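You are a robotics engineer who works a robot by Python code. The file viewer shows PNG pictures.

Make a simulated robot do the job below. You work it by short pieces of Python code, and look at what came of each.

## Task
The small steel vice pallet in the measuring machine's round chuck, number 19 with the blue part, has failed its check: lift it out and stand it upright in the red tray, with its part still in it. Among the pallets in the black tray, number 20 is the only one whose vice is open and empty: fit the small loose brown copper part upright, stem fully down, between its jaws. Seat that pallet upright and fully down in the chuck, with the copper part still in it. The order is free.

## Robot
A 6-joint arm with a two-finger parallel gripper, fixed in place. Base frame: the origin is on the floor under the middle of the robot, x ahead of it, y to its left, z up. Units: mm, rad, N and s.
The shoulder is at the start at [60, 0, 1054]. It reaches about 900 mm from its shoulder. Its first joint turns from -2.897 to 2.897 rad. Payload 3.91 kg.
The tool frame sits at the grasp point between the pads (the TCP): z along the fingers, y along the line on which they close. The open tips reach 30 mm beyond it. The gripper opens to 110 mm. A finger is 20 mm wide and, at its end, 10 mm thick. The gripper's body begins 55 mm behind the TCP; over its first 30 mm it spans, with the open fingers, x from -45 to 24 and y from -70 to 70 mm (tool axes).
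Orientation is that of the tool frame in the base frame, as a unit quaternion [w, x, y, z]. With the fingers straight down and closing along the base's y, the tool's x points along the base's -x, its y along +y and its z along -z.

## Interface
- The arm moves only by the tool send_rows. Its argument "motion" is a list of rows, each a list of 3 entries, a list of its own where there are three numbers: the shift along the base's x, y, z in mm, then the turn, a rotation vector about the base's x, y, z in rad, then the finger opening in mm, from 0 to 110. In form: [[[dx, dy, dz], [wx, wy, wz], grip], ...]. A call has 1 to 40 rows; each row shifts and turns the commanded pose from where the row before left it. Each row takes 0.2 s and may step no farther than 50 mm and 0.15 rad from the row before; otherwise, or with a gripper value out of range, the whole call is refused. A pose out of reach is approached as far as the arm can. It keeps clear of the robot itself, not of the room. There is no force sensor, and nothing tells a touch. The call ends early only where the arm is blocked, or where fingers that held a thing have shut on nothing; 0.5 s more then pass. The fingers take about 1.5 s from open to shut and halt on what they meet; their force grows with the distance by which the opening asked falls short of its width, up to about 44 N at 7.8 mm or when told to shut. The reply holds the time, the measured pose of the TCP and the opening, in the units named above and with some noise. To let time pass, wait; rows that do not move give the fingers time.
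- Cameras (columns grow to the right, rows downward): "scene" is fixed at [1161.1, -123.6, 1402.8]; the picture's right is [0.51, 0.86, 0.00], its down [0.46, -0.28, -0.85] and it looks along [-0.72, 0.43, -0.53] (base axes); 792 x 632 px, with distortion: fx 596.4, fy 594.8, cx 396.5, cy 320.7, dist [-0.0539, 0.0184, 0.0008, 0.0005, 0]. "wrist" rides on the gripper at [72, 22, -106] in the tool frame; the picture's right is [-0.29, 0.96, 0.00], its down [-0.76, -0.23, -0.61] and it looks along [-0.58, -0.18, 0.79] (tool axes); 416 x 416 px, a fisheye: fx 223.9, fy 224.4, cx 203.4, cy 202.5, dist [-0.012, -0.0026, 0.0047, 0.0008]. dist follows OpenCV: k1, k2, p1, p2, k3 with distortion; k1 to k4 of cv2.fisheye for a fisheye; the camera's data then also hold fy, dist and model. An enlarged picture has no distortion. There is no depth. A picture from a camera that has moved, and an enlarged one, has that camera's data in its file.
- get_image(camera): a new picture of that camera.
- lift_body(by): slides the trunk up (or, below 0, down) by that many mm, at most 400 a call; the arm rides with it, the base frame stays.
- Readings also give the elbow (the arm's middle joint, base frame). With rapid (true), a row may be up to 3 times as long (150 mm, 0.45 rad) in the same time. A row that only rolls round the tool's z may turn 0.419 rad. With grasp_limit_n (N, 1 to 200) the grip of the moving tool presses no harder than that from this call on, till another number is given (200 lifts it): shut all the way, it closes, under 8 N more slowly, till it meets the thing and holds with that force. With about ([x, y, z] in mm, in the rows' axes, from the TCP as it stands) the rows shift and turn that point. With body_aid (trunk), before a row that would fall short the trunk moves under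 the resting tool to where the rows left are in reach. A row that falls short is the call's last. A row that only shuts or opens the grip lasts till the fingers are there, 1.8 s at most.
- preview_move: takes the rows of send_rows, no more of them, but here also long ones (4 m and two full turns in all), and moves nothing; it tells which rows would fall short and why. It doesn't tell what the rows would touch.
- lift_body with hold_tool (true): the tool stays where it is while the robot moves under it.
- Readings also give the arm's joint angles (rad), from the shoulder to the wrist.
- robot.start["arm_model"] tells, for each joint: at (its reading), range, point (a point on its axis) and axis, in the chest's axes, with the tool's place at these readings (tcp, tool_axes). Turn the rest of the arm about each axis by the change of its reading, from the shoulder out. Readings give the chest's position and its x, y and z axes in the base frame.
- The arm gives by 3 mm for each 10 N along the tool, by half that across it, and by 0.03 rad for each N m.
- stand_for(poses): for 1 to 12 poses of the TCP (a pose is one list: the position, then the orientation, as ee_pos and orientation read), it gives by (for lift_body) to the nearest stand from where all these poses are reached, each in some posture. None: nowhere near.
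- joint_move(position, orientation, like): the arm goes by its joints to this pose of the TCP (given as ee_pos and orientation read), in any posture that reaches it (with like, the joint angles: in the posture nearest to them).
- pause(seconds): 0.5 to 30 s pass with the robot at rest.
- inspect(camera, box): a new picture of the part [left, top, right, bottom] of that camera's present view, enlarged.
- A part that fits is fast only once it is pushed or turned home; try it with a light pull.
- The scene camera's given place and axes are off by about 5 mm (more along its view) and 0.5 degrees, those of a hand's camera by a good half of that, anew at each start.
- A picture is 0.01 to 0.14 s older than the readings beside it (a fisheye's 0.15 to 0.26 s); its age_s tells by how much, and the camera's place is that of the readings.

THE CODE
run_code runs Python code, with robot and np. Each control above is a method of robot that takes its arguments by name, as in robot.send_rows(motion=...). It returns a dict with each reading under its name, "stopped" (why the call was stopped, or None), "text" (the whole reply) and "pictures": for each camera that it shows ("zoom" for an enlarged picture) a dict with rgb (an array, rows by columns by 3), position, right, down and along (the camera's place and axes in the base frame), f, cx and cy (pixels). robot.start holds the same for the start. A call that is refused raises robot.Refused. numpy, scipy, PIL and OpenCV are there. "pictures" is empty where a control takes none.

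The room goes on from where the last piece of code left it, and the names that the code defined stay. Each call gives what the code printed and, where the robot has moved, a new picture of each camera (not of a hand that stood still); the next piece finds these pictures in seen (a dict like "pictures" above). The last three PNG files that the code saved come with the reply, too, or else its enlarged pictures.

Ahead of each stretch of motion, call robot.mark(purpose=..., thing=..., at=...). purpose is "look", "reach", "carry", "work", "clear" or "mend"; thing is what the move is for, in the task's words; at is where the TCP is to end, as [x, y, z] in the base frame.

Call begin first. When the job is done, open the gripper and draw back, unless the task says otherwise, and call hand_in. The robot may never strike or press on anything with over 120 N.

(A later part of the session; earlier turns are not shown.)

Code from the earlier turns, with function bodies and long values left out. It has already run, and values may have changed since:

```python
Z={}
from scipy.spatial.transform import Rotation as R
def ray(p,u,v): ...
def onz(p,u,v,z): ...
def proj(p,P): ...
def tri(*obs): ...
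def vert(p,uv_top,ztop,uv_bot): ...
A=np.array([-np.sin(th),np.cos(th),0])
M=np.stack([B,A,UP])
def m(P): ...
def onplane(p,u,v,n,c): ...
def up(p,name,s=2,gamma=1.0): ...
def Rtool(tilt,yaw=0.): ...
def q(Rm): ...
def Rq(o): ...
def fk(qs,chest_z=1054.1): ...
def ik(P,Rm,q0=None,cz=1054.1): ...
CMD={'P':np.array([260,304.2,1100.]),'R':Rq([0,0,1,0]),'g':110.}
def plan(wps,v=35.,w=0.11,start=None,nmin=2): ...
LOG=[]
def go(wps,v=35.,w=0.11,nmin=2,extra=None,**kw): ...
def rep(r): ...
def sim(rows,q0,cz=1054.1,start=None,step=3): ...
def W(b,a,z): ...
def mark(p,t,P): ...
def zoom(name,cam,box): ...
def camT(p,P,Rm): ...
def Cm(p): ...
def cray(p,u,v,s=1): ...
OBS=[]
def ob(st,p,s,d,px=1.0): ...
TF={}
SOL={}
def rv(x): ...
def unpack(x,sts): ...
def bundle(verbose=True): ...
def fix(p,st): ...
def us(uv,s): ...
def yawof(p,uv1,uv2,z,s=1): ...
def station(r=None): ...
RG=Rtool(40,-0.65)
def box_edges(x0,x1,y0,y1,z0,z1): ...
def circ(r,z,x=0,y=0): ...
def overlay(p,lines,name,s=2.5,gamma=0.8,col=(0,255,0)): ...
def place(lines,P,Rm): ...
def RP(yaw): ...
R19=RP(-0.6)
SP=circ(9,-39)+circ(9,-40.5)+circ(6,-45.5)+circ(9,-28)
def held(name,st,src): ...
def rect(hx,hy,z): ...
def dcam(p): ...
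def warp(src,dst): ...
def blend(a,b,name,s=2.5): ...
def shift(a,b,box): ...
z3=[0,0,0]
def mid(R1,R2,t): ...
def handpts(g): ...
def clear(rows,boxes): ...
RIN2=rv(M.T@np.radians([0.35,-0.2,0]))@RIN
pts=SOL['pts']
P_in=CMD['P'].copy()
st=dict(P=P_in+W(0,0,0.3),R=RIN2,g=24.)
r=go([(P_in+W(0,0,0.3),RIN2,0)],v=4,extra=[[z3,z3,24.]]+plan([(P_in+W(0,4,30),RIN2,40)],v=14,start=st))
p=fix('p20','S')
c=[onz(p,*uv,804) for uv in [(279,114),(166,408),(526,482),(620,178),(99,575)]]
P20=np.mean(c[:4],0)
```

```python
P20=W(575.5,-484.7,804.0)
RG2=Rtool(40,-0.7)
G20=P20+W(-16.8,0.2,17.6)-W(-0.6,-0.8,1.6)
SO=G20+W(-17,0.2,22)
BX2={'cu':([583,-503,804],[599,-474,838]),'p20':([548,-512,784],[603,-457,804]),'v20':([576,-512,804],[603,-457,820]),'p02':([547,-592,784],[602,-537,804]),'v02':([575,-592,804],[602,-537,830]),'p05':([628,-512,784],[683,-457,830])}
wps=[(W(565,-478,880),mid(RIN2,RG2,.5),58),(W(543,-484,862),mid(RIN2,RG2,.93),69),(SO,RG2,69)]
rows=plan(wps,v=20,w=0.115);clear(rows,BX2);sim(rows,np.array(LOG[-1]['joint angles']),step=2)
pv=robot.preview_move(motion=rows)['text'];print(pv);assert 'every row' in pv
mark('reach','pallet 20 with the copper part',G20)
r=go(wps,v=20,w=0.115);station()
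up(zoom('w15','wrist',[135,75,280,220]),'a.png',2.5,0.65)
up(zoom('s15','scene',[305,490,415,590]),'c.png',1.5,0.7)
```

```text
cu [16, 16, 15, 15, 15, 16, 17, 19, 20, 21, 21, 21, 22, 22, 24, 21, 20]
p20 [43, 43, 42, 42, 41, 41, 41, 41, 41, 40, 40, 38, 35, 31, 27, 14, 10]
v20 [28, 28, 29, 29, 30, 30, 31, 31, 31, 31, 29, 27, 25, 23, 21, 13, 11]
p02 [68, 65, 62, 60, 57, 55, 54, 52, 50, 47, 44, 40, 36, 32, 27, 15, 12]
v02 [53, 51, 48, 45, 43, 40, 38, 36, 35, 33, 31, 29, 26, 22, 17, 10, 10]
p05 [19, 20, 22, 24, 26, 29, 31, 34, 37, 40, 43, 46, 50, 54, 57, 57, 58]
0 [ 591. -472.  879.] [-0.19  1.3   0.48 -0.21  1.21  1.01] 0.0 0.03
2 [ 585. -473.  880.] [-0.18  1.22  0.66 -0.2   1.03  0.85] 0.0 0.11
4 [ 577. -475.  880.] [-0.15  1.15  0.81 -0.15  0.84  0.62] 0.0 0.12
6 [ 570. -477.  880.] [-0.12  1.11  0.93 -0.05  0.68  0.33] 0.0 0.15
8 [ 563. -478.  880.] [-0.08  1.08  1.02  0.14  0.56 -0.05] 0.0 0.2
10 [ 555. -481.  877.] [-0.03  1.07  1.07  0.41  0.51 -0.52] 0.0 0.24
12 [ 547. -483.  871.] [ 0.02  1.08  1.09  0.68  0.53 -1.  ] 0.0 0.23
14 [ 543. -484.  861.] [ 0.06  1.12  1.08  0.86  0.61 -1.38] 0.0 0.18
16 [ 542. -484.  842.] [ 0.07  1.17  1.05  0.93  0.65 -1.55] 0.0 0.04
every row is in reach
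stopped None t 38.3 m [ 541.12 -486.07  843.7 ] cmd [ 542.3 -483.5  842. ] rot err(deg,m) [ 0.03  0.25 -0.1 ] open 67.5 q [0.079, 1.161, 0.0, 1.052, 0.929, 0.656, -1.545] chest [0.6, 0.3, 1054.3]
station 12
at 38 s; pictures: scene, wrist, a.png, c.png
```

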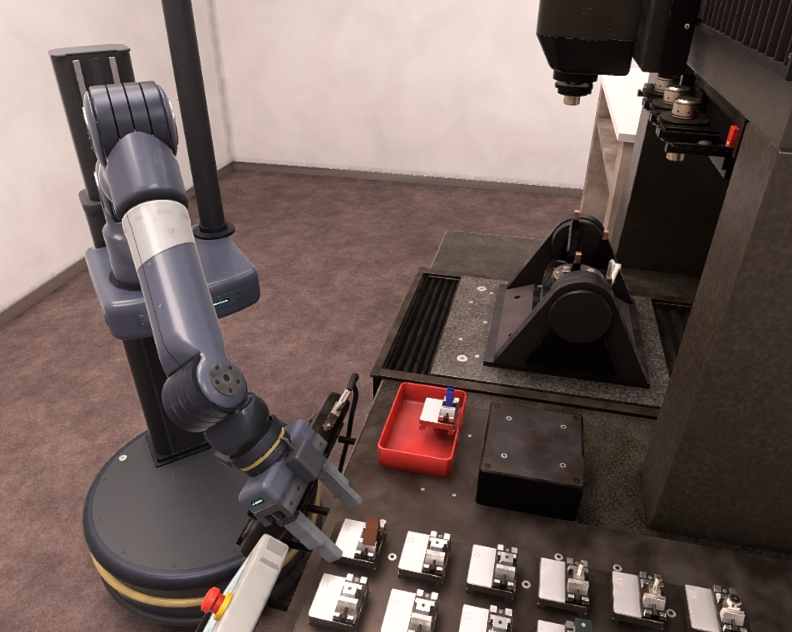

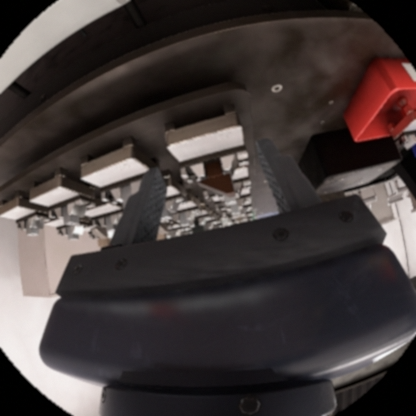

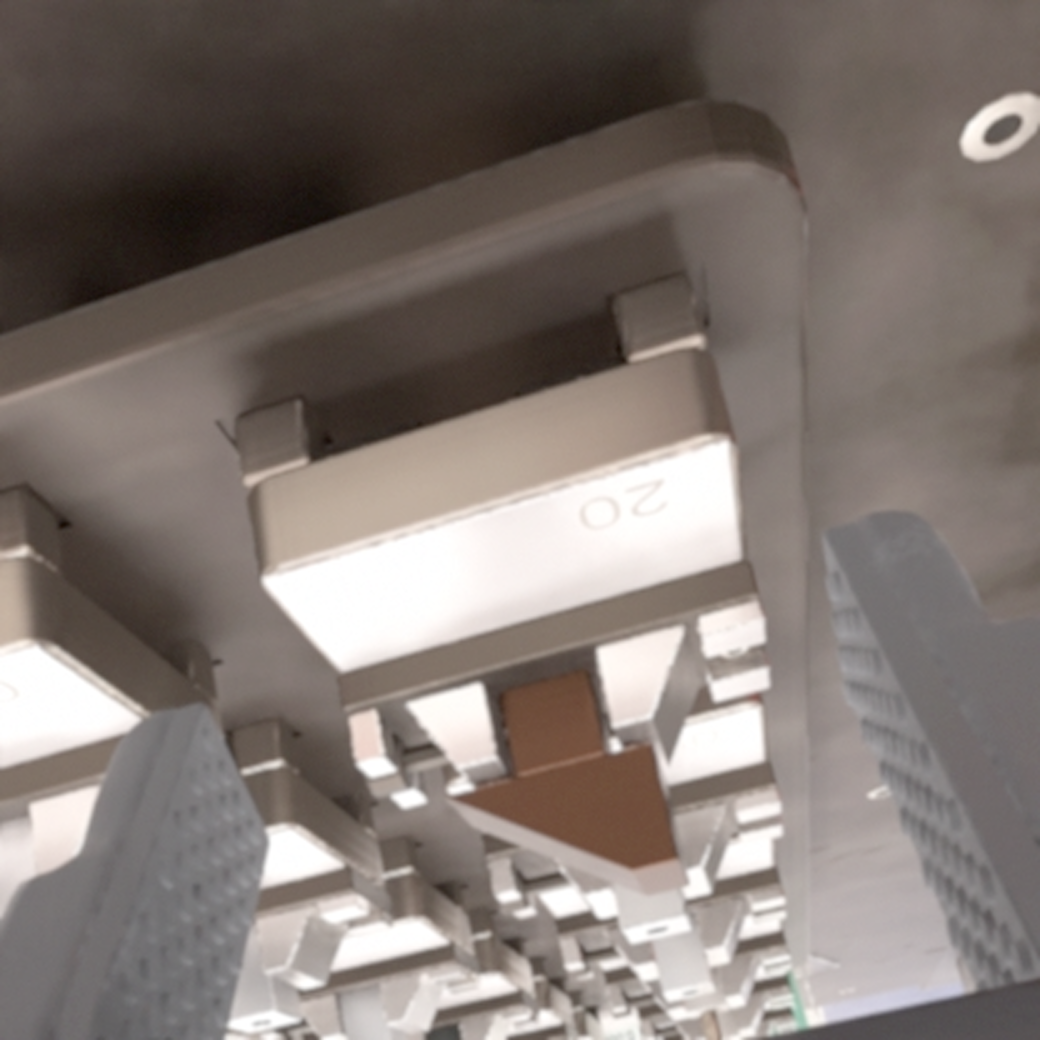

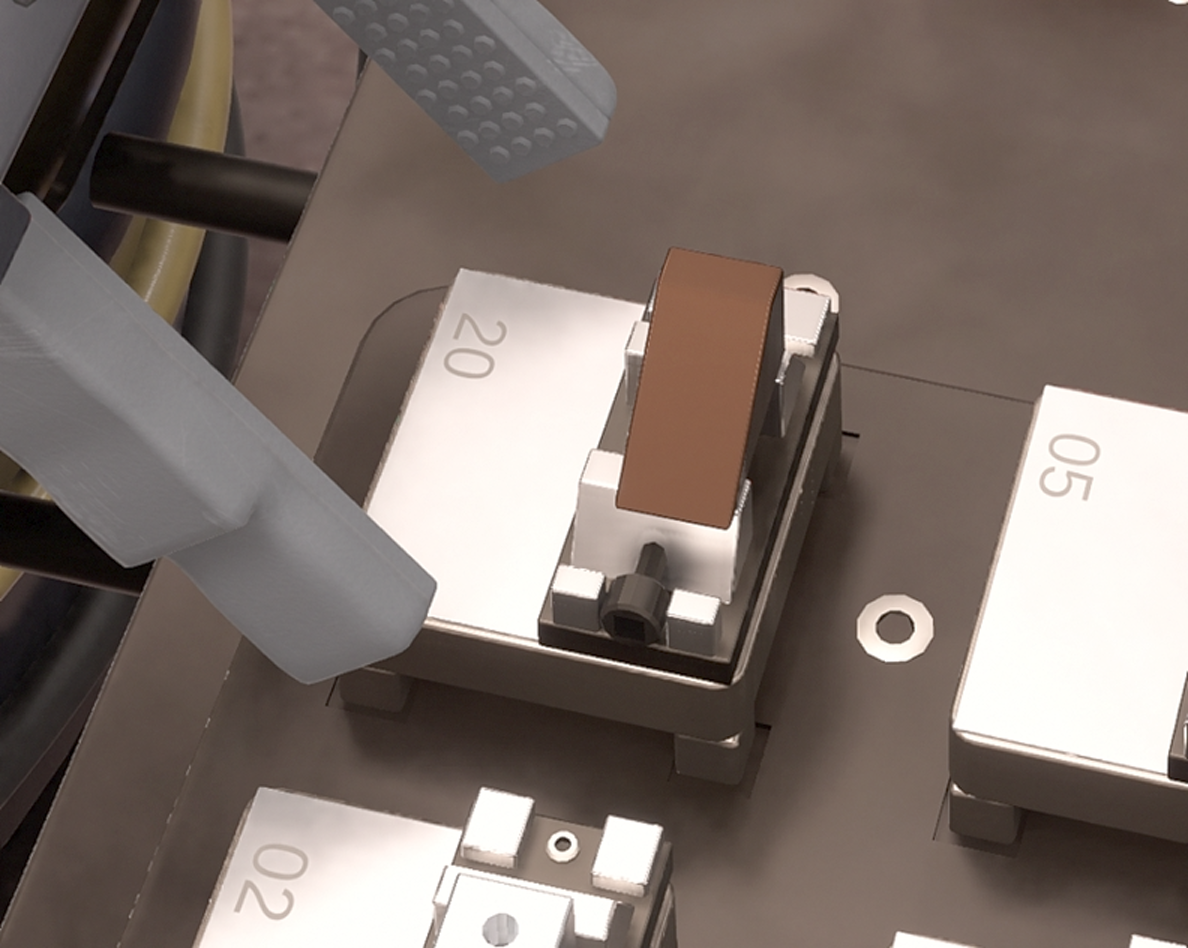

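```python
ob(12,'w15',2.5,dict(tw=(1003,127),r1=(729,438),r2=(265,582),n1=(443,799),n2=(632,870),n3=(678,858),r3=(346,711),p5a=(246,838)),1)
OBS[:]=[o for o in OBS if not (o[0]==12 and o[1]=='p5a')]
ob(11,'w14',2.5,dict(bw=(754,424),r1=(119,487),p5b=(872,240),p5a=(928,669),n1=(561,808),n2=(516,755),n3=(494,708)),1)
ob('S','s14',1.5,dict(r1=(195,359),r2=(28,799),n1=(404,678),n2=(463,375),n3=(477,330),r3=(301,828)),1.5)
ob('S','s15',1.5,dict(fR1d=(501,184),fR2d=(604,142)),3);TF.update(fR1d=(12,[10,34.4,30]),fR2d=(12,[-10,34.4,30]))
bundle();pts=SOL['pts']
for k in ['r1','r2','n1','n2','n3','pc','cr','cl','cf']: print(k,m(pts[k]))
T=SOL['T'][12];w=fix('w15',12)
y=yawof(w,(265,582),(729,438),804,2.5);print(y,yawof(w,(342,672),(741,560),804,2.5),yawof(w,(0,405),(690,165),784.5,2.5))
P20=(pts['r1']+pts['r2'])/2+RP(-0.6)@[26.15,0,0]
print(m(P20),m(T[0]),m(P20-T[0]),np.degrees(m(R.from_matrix(T[1]@Rtool(40).T).as_rotvec())))
T3=SOL['T'][3];CH=(pts['cr']+pts['cl'])/2;print(m(CH),m(CH-T3[0]),m(pts['pc']-T3[0]),np.degrees(m(R.from_matrix(T3[1]@Rtool(40).T).as_rotvec())))
```

```text
scene [ 1.3 -5.8 -0.8  3.5  0.6 -7.4] [1.5 1.3 1.9 1.7 2.  1.2] mount [-1.4 -4.9  1.2  3.3 -0.5 -1.6] [0.3 0.3 0.3 1.7 2.2 1.4]
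st 0 [ 0.23  0.3  -0.27] [ 1.5 -0.3 -0.6]
st 1 [ 0.49 -0.43 -0.94] [ 0.7  1.3 -1.1]
st 2 [-0.04  0.37  0.83] [-0.1  0.7 -0. ]
st 3 [-0.43  0.14 -0.56] [ 0.4 -0.4 -0.9]
st 4 [-0.34 -0.09  0.45] [ 1.  -2.  -0.3]
st 5 [-1.27 -0.99 -0.53] [-1.2 -0.1 -0.3]
st 6 [0.41 1.24 0.28] [ 0.1 -0.2  1.2]
st 7 [-0.24 -1.15  0.2 ] [-0.4  3.3  0.7]
st 8 [-0.33 -0.51 -0.17] [-0.1  0.2 -0.2]
st 9 [0.57 1.29 0.86] [ 0.7 -0.8  0.3]
st 10 [ 0.68 -0.37 -0.42] [-0.5 -0.  -0.2]
st 11 [0.09 0.2  0.04] [-0.6 -0.5  0.8]
st 12 [0.27 0.05 0.27] [ 0.3 -0.4  0.3]
rms 0.5953866107391232 [(7, 'fL2c', array([ 2.8, -0.8])), ('S', 'fL2c', array([-4.7, -1.1])), ('S', 'fR2c', array([-4.6, -0.9]))]
r1 [ 549.31 -458.65  803.81]
r2 [ 549.21 -510.5   804.06]
n1 [ 583.69 -502.43  821.33]
n2 [ 583.96 -480.73  837.05]
n3 [ 583.73 -474.95  836.74]
pc [806.02 140.76 907.48]
cr [832.3  153.03 886.06]
cl [831.41  74.69 886.08]
cf [792.72 114.33 886.05]
(np.float64(0.71), array([ 549.5 , -510.45,  804.  ]), array([ 548.86, -458.72,  804.  ])) (np.float64(-0.6), array([ 576.05, -511.02,  804.  ]), array([ 576.6 , -459.15,  804.  ])) (np.float64(0.28), array([ 533.58, -530.78,  784.5 ]), array([ 533.22, -456.91,  784.5 ]))
[ 575.41 -484.85  803.94] [ 541.39 -486.01  843.97] [ 34.02   1.16 -40.03] [ 0.04  0.23 -0.78]
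[831.85 113.86 886.07] [ 16.81  -0.64 -39.97] [ -9.03  26.26 -18.56] [ 0.16  0.15 -0.54]
at 38 s; pictures: none, as the robot has not moved
```

```python
RG2=Rtool(40,-0.35)
G20=CMD['P']+W(17.2,1.3,-22.4)
mark('reach','pallet 20 with the copper part',G20)
r=go([(G20,RG2,67.5)],v=10,extra=[[z3,z3,60.],[z3,z3,56.],[z3,z3,0.]]);station()
up(zoom('w16','wrist',[135,95,280,240]),'a.png',2.5,0.7)
up(zoom('s16','scene',[305,490,415,590]),'c.png',1.5,0.7)
blend(Z['w3']['rgb'],Z['w16']['rgb'],'b.png')
```

```text
stopped None t 41.3 m [ 559.46 -483.81  821.5 ] cmd [ 559.5 -482.2  819.6] rot err(deg,m) [ 0.25 -0.2   0.23] open 53.8 q [0.058, 1.23, 0.0, 0.981, 0.934, 0.651, -1.538] chest [0.6, 0.4, 1054.3]
station 13
at 41 s; pictures: scene, wrist, a.png, c.png, b.png
```

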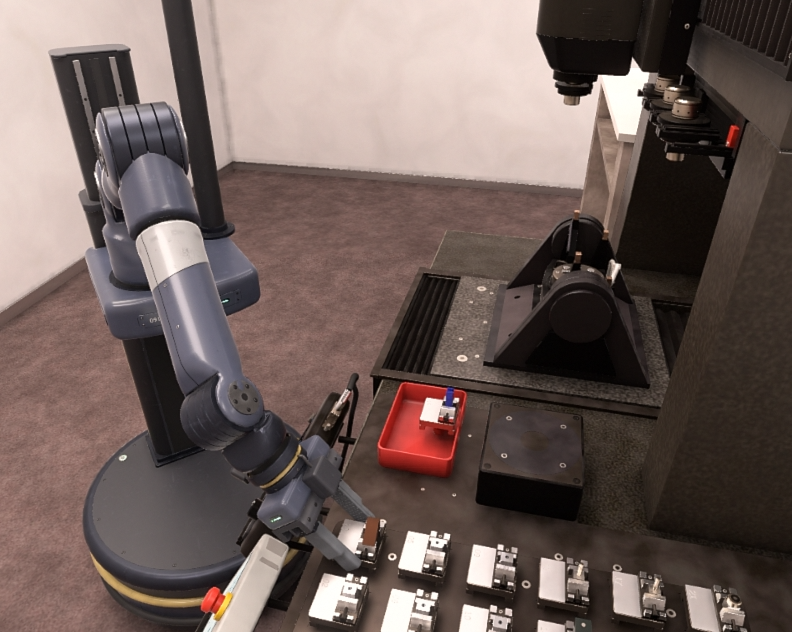

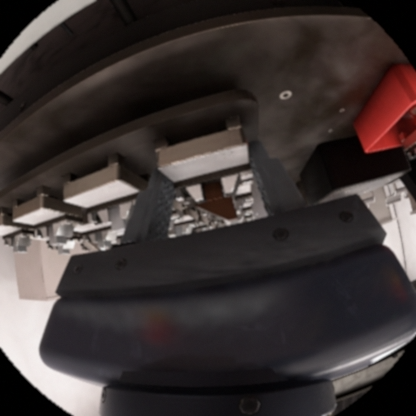

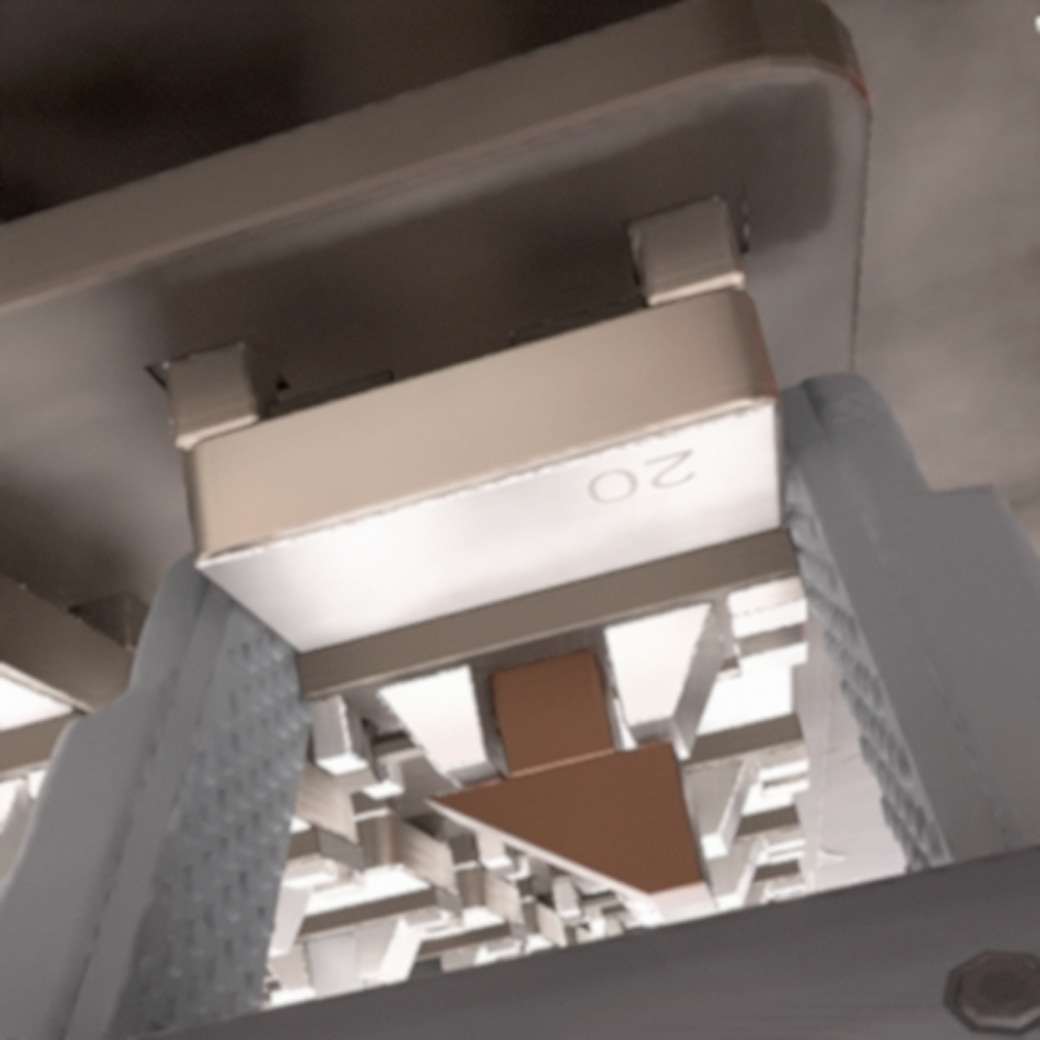

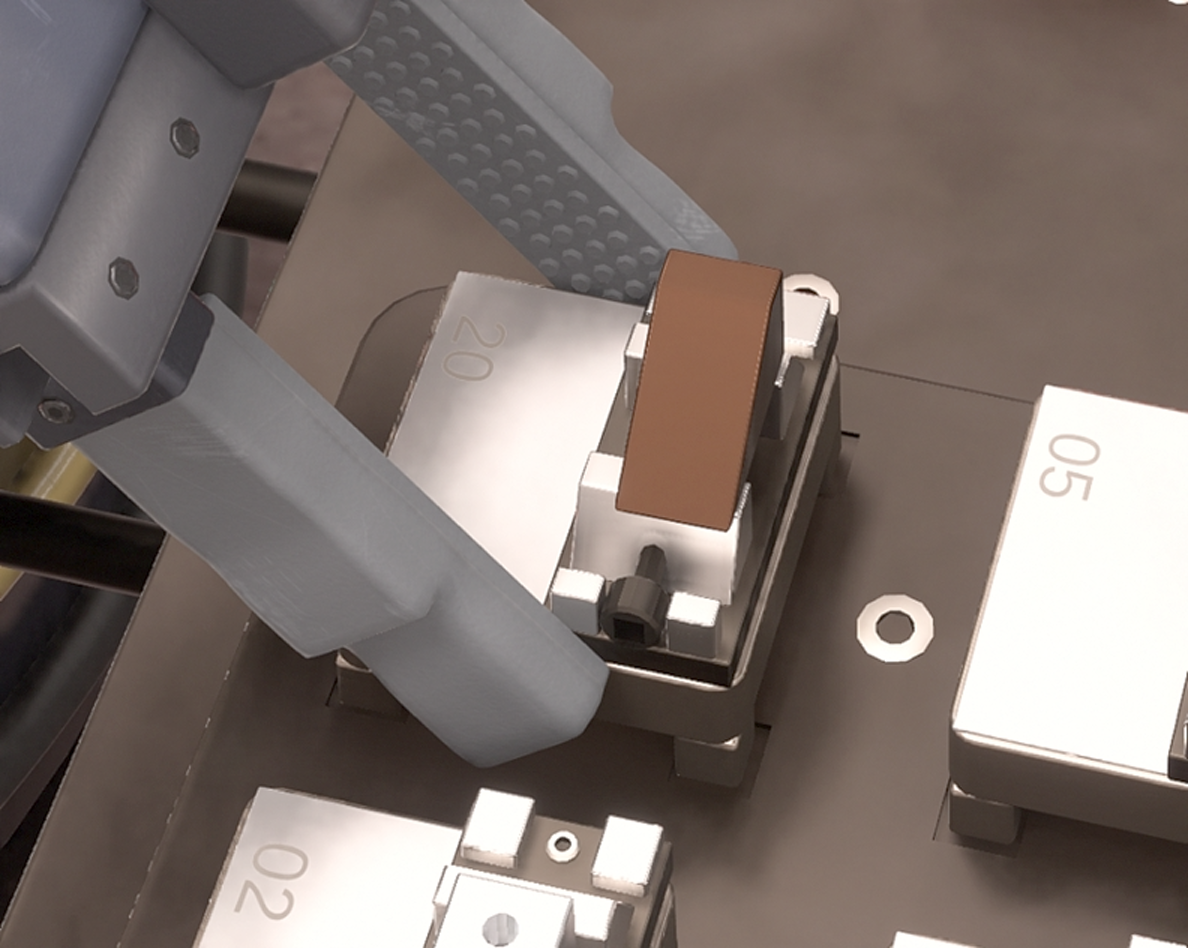

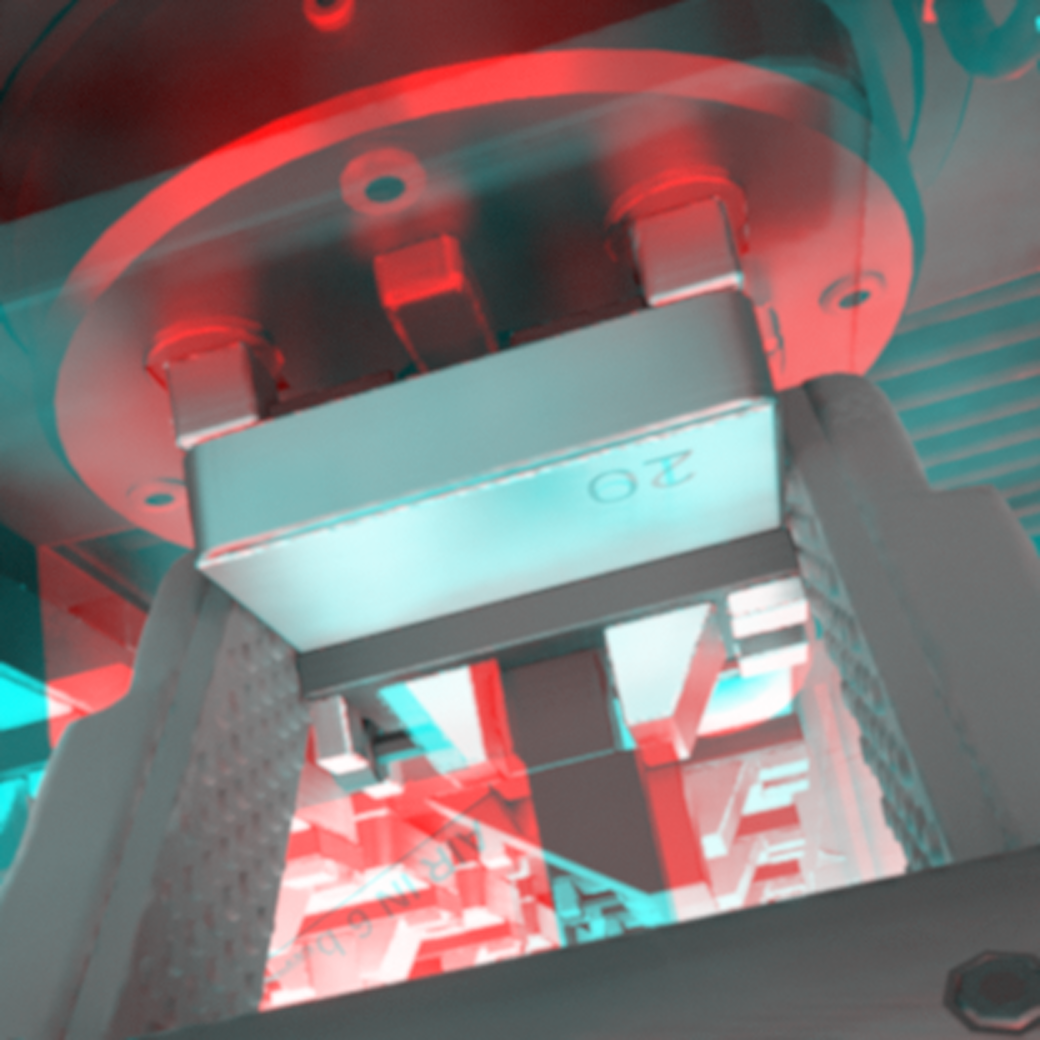

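```python
mark('carry','pallet 20 with the copper part',W(816,114.7,925))
r=go([(G20+W(0,0,44),RG2,0)],v=9)
up(zoom('w17','wrist',[135,95,280,240]),'a.png',2.5,0.7)
up(zoom('s17','scene',[305,470,415,580]),'c.png',1.5,0.7)
wps=[(W(563,-455,915),RG2,0),(W(585,-330,965),RG2,0),(W(620,-170,985),RG2,0),(W(660,-43,995),RG,0),(W(715,90,998),RG,0),(W(790,114.5,988),RG,0),(W(816,114.7,959),RG,0)]
rows=plan(wps,v=24);print(len(rows));sim(rows,np.array(LOG[-1]['joint angles']))
print(robot.preview_move(motion=rows)['text'])
```

```text
stopped None t 43.1 m [ 559.12 -483.17  865.2 ] cmd [ 559.5 -482.2  863.6] rot err(deg,m) [0.2  0.14 0.  ] open 53.8 q [0.056, 1.145, 0.0, 1.004, 0.867, 0.688, -1.454] chest [0.9, 0.4, 1054.3]
34
0 [ 560. -480.  869.] [ 0.05  1.14  1.01  0.86  0.68 -1.45] 0.0 0.01
3 [ 564. -448.  921.] [ 0.    1.    1.12  0.82  0.67 -1.37] 0.0 0.04
6 [ 575. -385.  951.] [-0.09  0.87  1.27  0.82  0.6  -1.29] 0.0 0.05
9 [ 588. -314.  968.] [-0.22  0.77  1.39  0.8   0.5  -1.19] 0.0 0.04
12 [ 602. -245.  978.] [-0.36  0.71  1.47  0.73  0.41 -1.03] 0.0 0.06
15 [ 619. -175.  984.] [-0.51  0.68  1.5   0.56  0.34 -0.76] 0.0 0.11
18 [ 638. -107.  991.] [-0.66  0.68  1.48  0.27  0.31 -0.35] 0.0 0.15
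21 [661. -40. 995.] [-0.81  0.71  1.4  -0.04  0.34  0.06] 0.0 0.12
24 [684.  35. 997.] [-0.95  0.77  1.28 -0.27  0.41  0.38] 0.0 0.09
27 [716.  91. 998.] [-1.04  0.88  1.09 -0.33  0.52  0.49] 0.0 0.07
30 [785. 114. 989.] [-1.05  1.1   0.69 -0.27  0.69  0.41] 0.0 0.15
33 [816. 115. 959.] [-1.04  1.25  0.49 -0.24  0.74  0.38] 0.0 0.02
every row is in reach
at 43 s; pictures: scene, wrist, a.png, c.png
```

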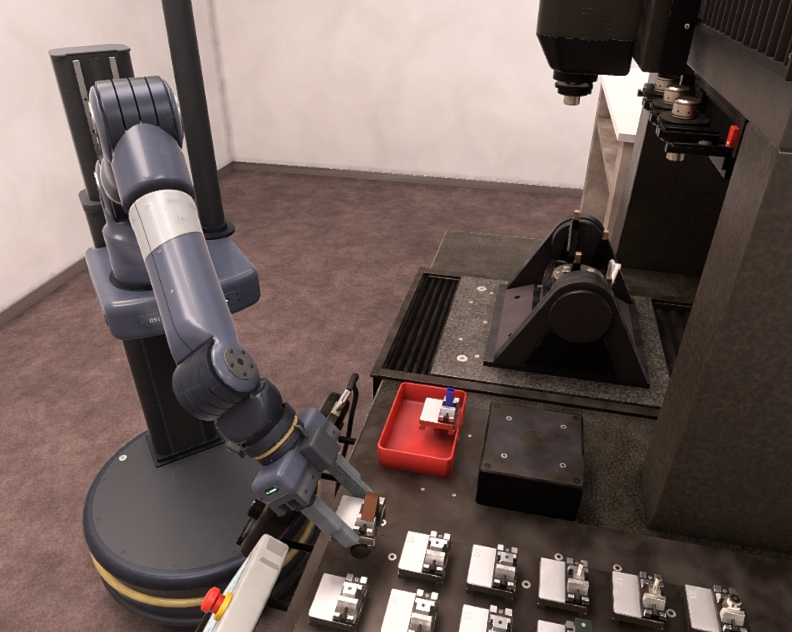

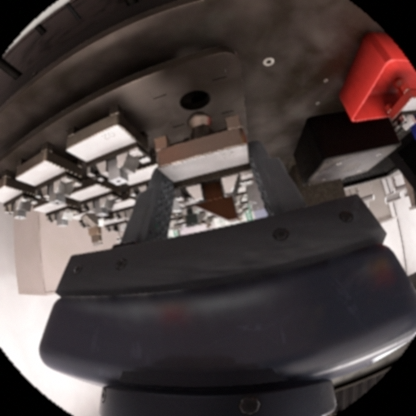

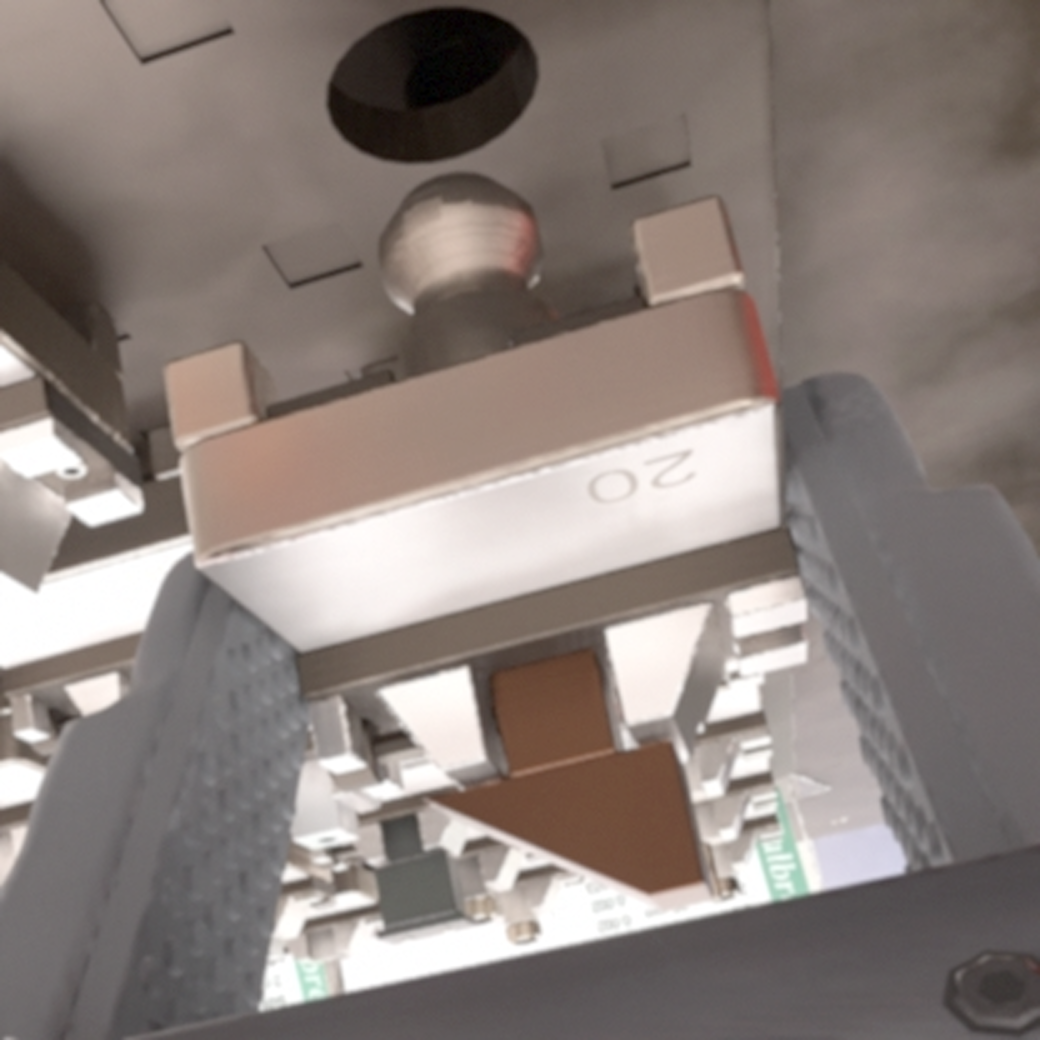

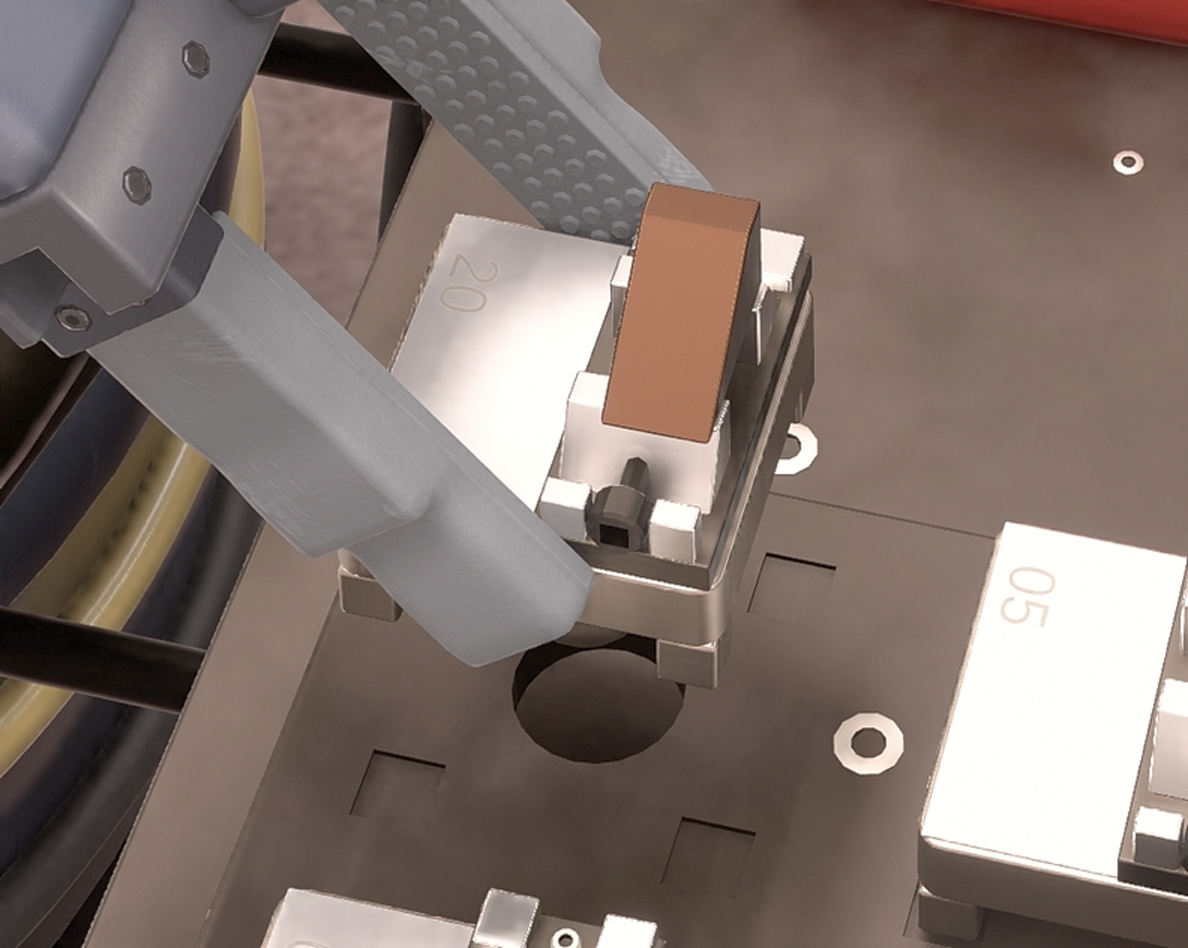

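```python
wps[-2]=(W(795,114.5,988),RG,0);wps[-1]=(W(815.8,114.7,961),RG,0)
r=go(wps,v=22);station()
up(zoom('w18','wrist',[135,55,280,200]),'a.png',2.5,0.8)
up(zoom('w18b','wrist',[135,95,280,240]),'b.png',2.5,0.8)
up(zoom('s18','scene',[545,215,625,285]),'c.png',1.5,0.8)
```

```text
stopped None t 51.3 m [816.31 112.51 961.4 ] cmd [815.8 114.7 961. ] rot err(deg,m) [0.2  0.14 0.3 ] open 53.8 q [-1.035, 1.223, 0.0, 0.515, -0.229, 0.731, 0.361] chest [0.6, 2.0, 1054.9]
station 14
at 51 s; pictures: scene, wrist, a.png, b.png, c.png
```

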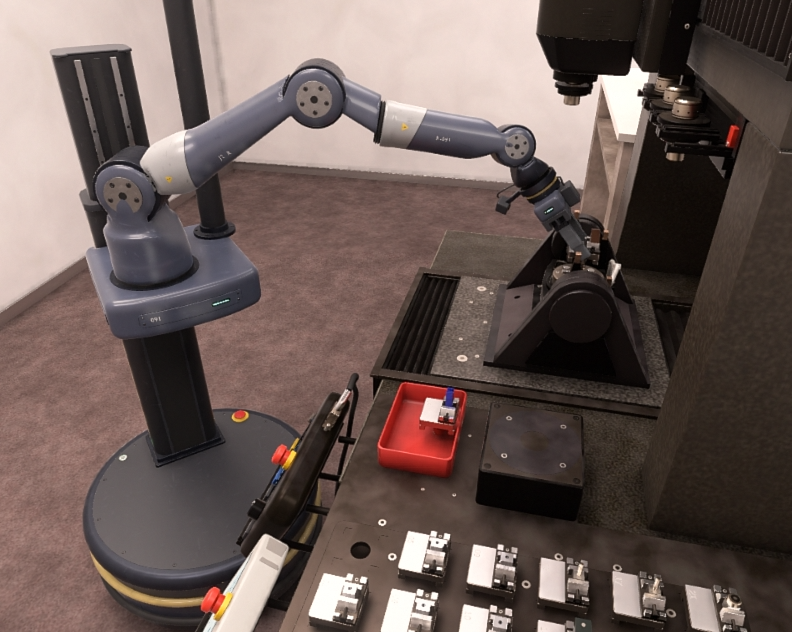

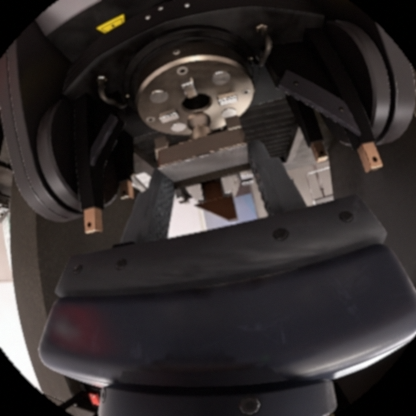

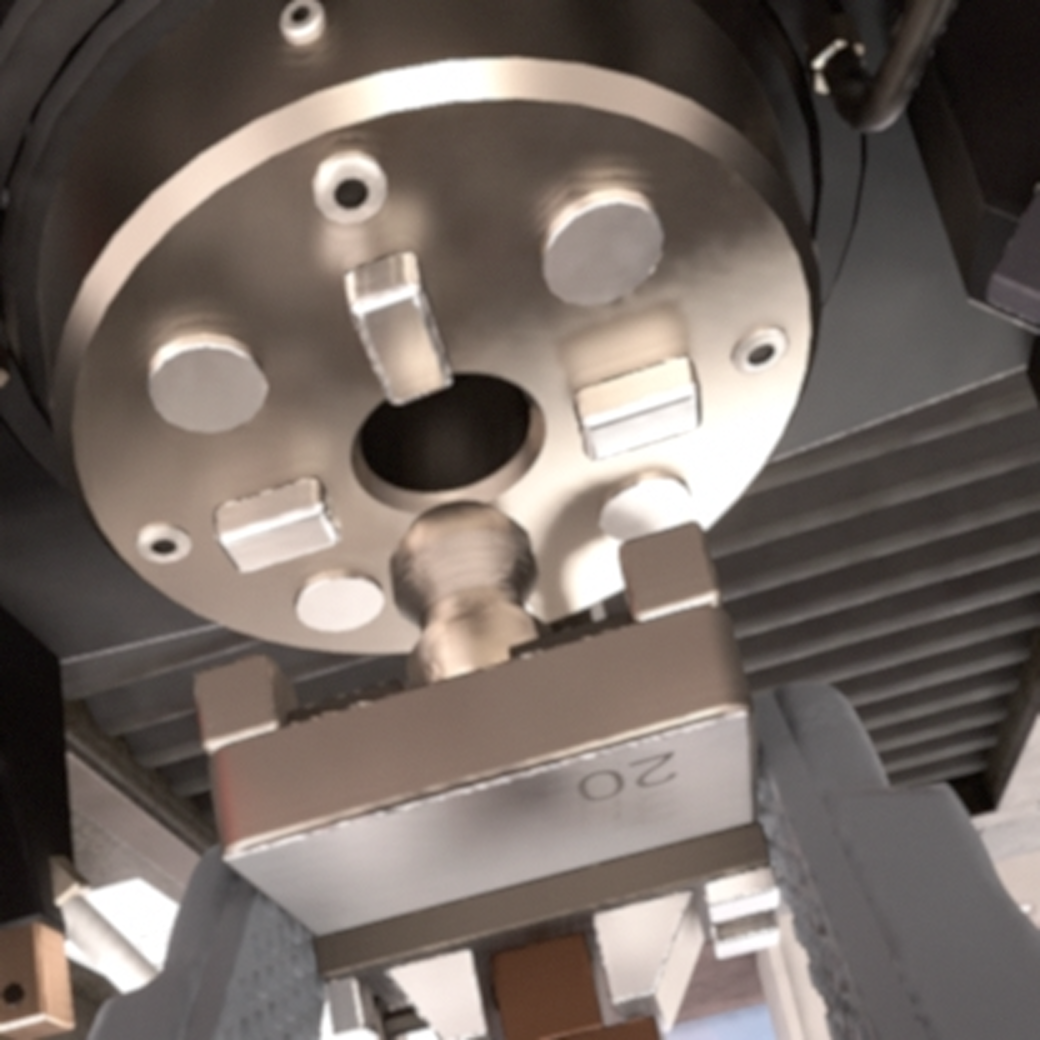

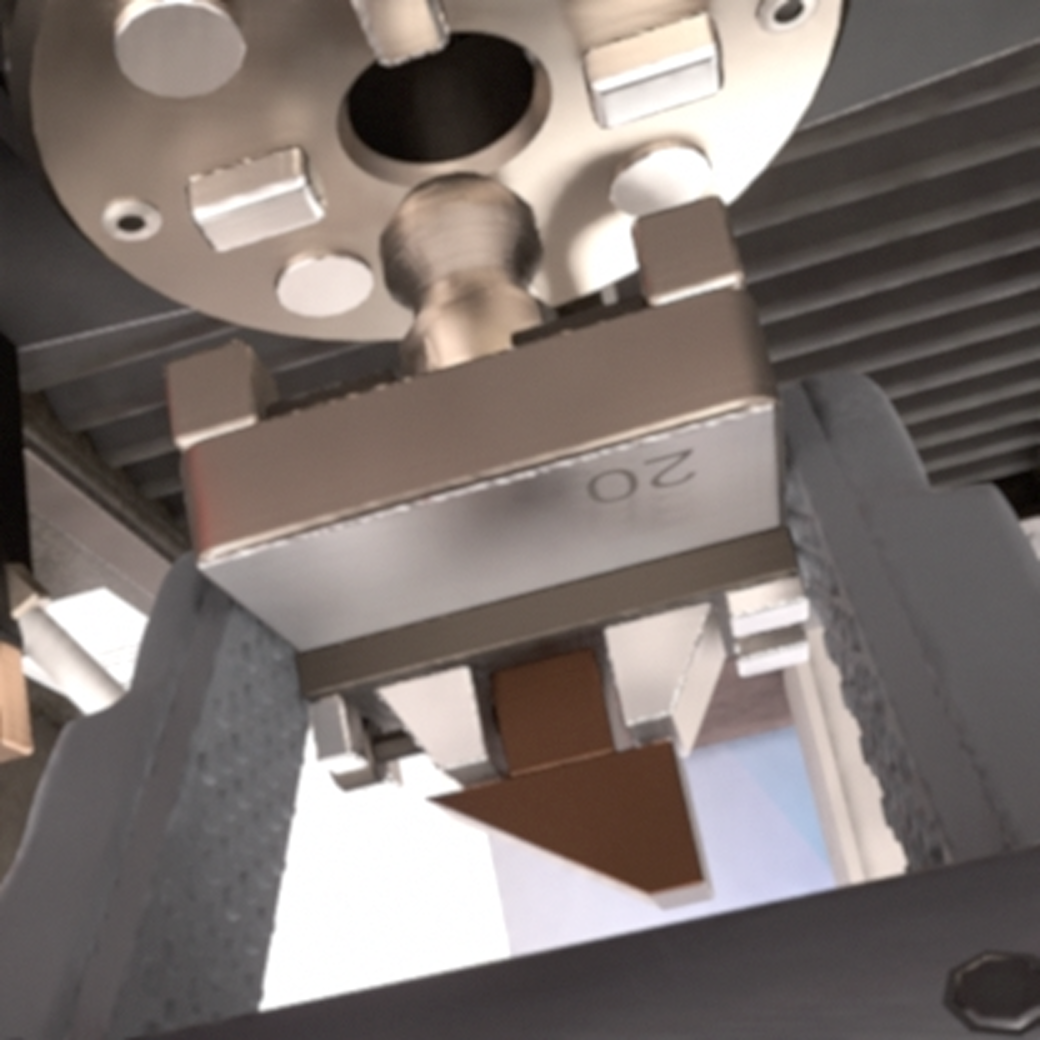

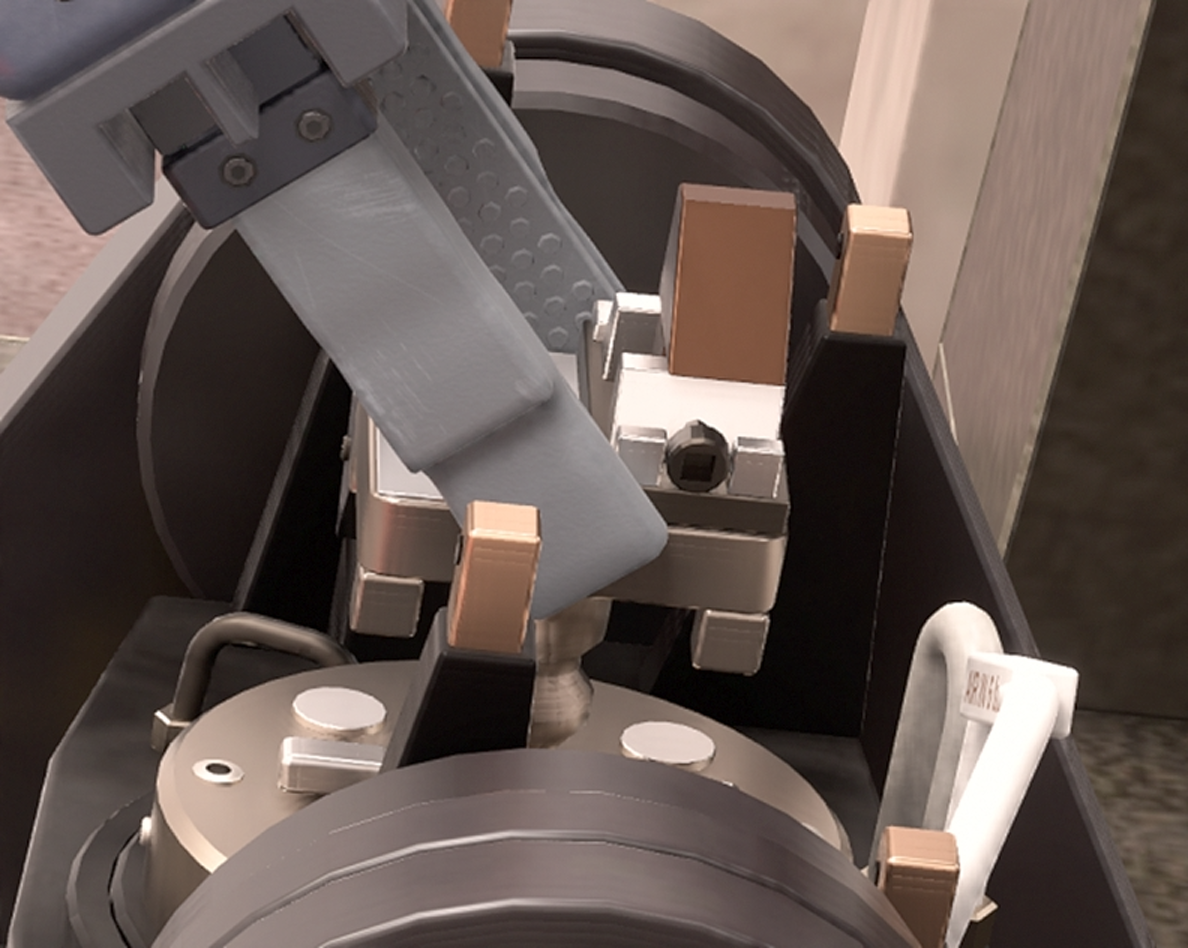

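```python
ob(14,'w18',2.5,dict(cf=(350,187),cr=(761,349),cl=(163,543),cs=(302,21)),0.9)
ob(14,seen['wrist'],1,dict(s2=(161,8),s3=(148.5,17.5)),1.0)
ob('S','s18',1.5,dict(cf=(217,770)),1.5)
bundle(False);pts=SOL['pts'];T3=SOL['T'][3];T=SOL['T'][14]
print(m(T[0]),m(T3[0]),dcam(Z['w18']),np.degrees(m(R.from_matrix(T[1]@T3[1].T).as_rotvec())))
CH=(pts['cr']+pts['cl'])/2;P19=CH+W(0.3,0.2,21.6);h=T3[1].T@(P19-T3[0]);hs=T3[1].T@(P19-[0,0,45.5]-T3[0])
print('pallet - seat',m(T[0]+T[1]@h-P19),'spigot - chuck',m(T[0]+T[1]@hs-CH))
p=fix('s18','S');p3=fix('s3','S');p2=fix('s2','S')
print('vice corner',m(onplane(p,*us((790,502),1.5),A,86.5)),m(onplane(p3,495,490,A,87.3)),m(onplane(p2,493,490,A,87.3)))
w=fix('w18',14);print('bore',np.mean([m(onz(w,*us(uv,2.5),885.8)) for uv in [(351,462),(546,418)]],0),'pads',np.mean([m(onz(w,*us(uv,2.5),887.5)) for uv in [(603,250),(339,603)]],0),m(CH))
print(shift(Z['w4'],Z['w18b'],(165,85,210,130)),shift(Z['w17'],Z['w18b'],(200,270,240,330)))
overlay(w,place(rect(27,27,0)+SP,T[0]+T[1]@h,T[1]@T3[1].T@R19)+place(circ(12.2,-0.3),CH,M.T),'a.png')
```

```text
[815.45 112.51 961.54] [815.18 114.52 926.05] [815.47 113.86 961.66] [0.01 0.03 0.23]
pallet - seat [ 0.26 -1.94 35.48] spigot - chuck [ 0.54 -1.73 11.58]
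vice corner [857.81  86.5  947.71] [857.96  87.3  912.89] [857.58  87.3  912.85]
bore [830.46 114.08 885.8 ] pads [830.92 113.88 887.5 ] [831.98 113.88 886.07]
(array([  0.1, 276.9]), 0.926) (array([-0.31, -0.42]), 0.856)
at 51 s; pictures: a.png
```

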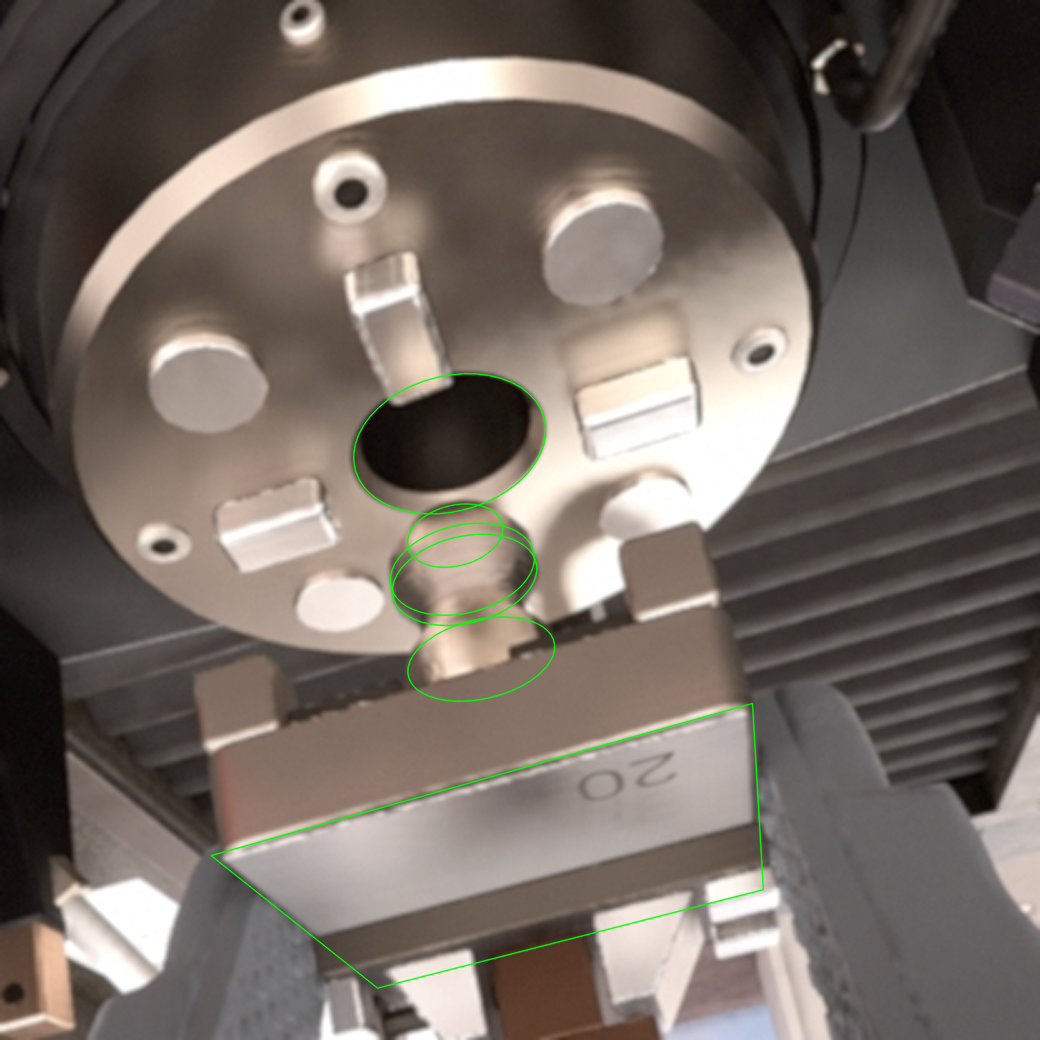

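```python
RS=Rtool(40,-0.85)
tgt=CMD['P']+W(-0.3,1.7,-36.3)
mark('carry','pallet 20 with the copper part',tgt)
r=go([(CMD['P']+W(-0.3,1.7,-8),RS,0),(tgt,RS,0)],v=4);station()
up(zoom('w19','wrist',[135,95,280,240]),'a.png',2.5,0.8)
blend(Z['w3']['rgb'],Z['w19']['rgb'],'b.png')
up(zoom('s19','scene',[545,215,625,285]),'c.png',1.5,0.8)
print(shift(Z['s2'],Z['s19'],(445,445,495,505)))
```

```text
stopped None t 54.3 m [815.85 115.55 926.5 ] cmd [815.5 116.4 924.7] rot err(deg,m) [ 0.12 -0.02 -0.14] open 53.8 q [-1.044, 1.269, 0.0, 0.532, -0.269, 0.672, 0.415] chest [0.8, 1.9, 1054.9]
station 15
(array([-2.12, -3.9 ]), 0.933)
at 54 s; pictures: scene, wrist, a.png, b.png, c.png
```

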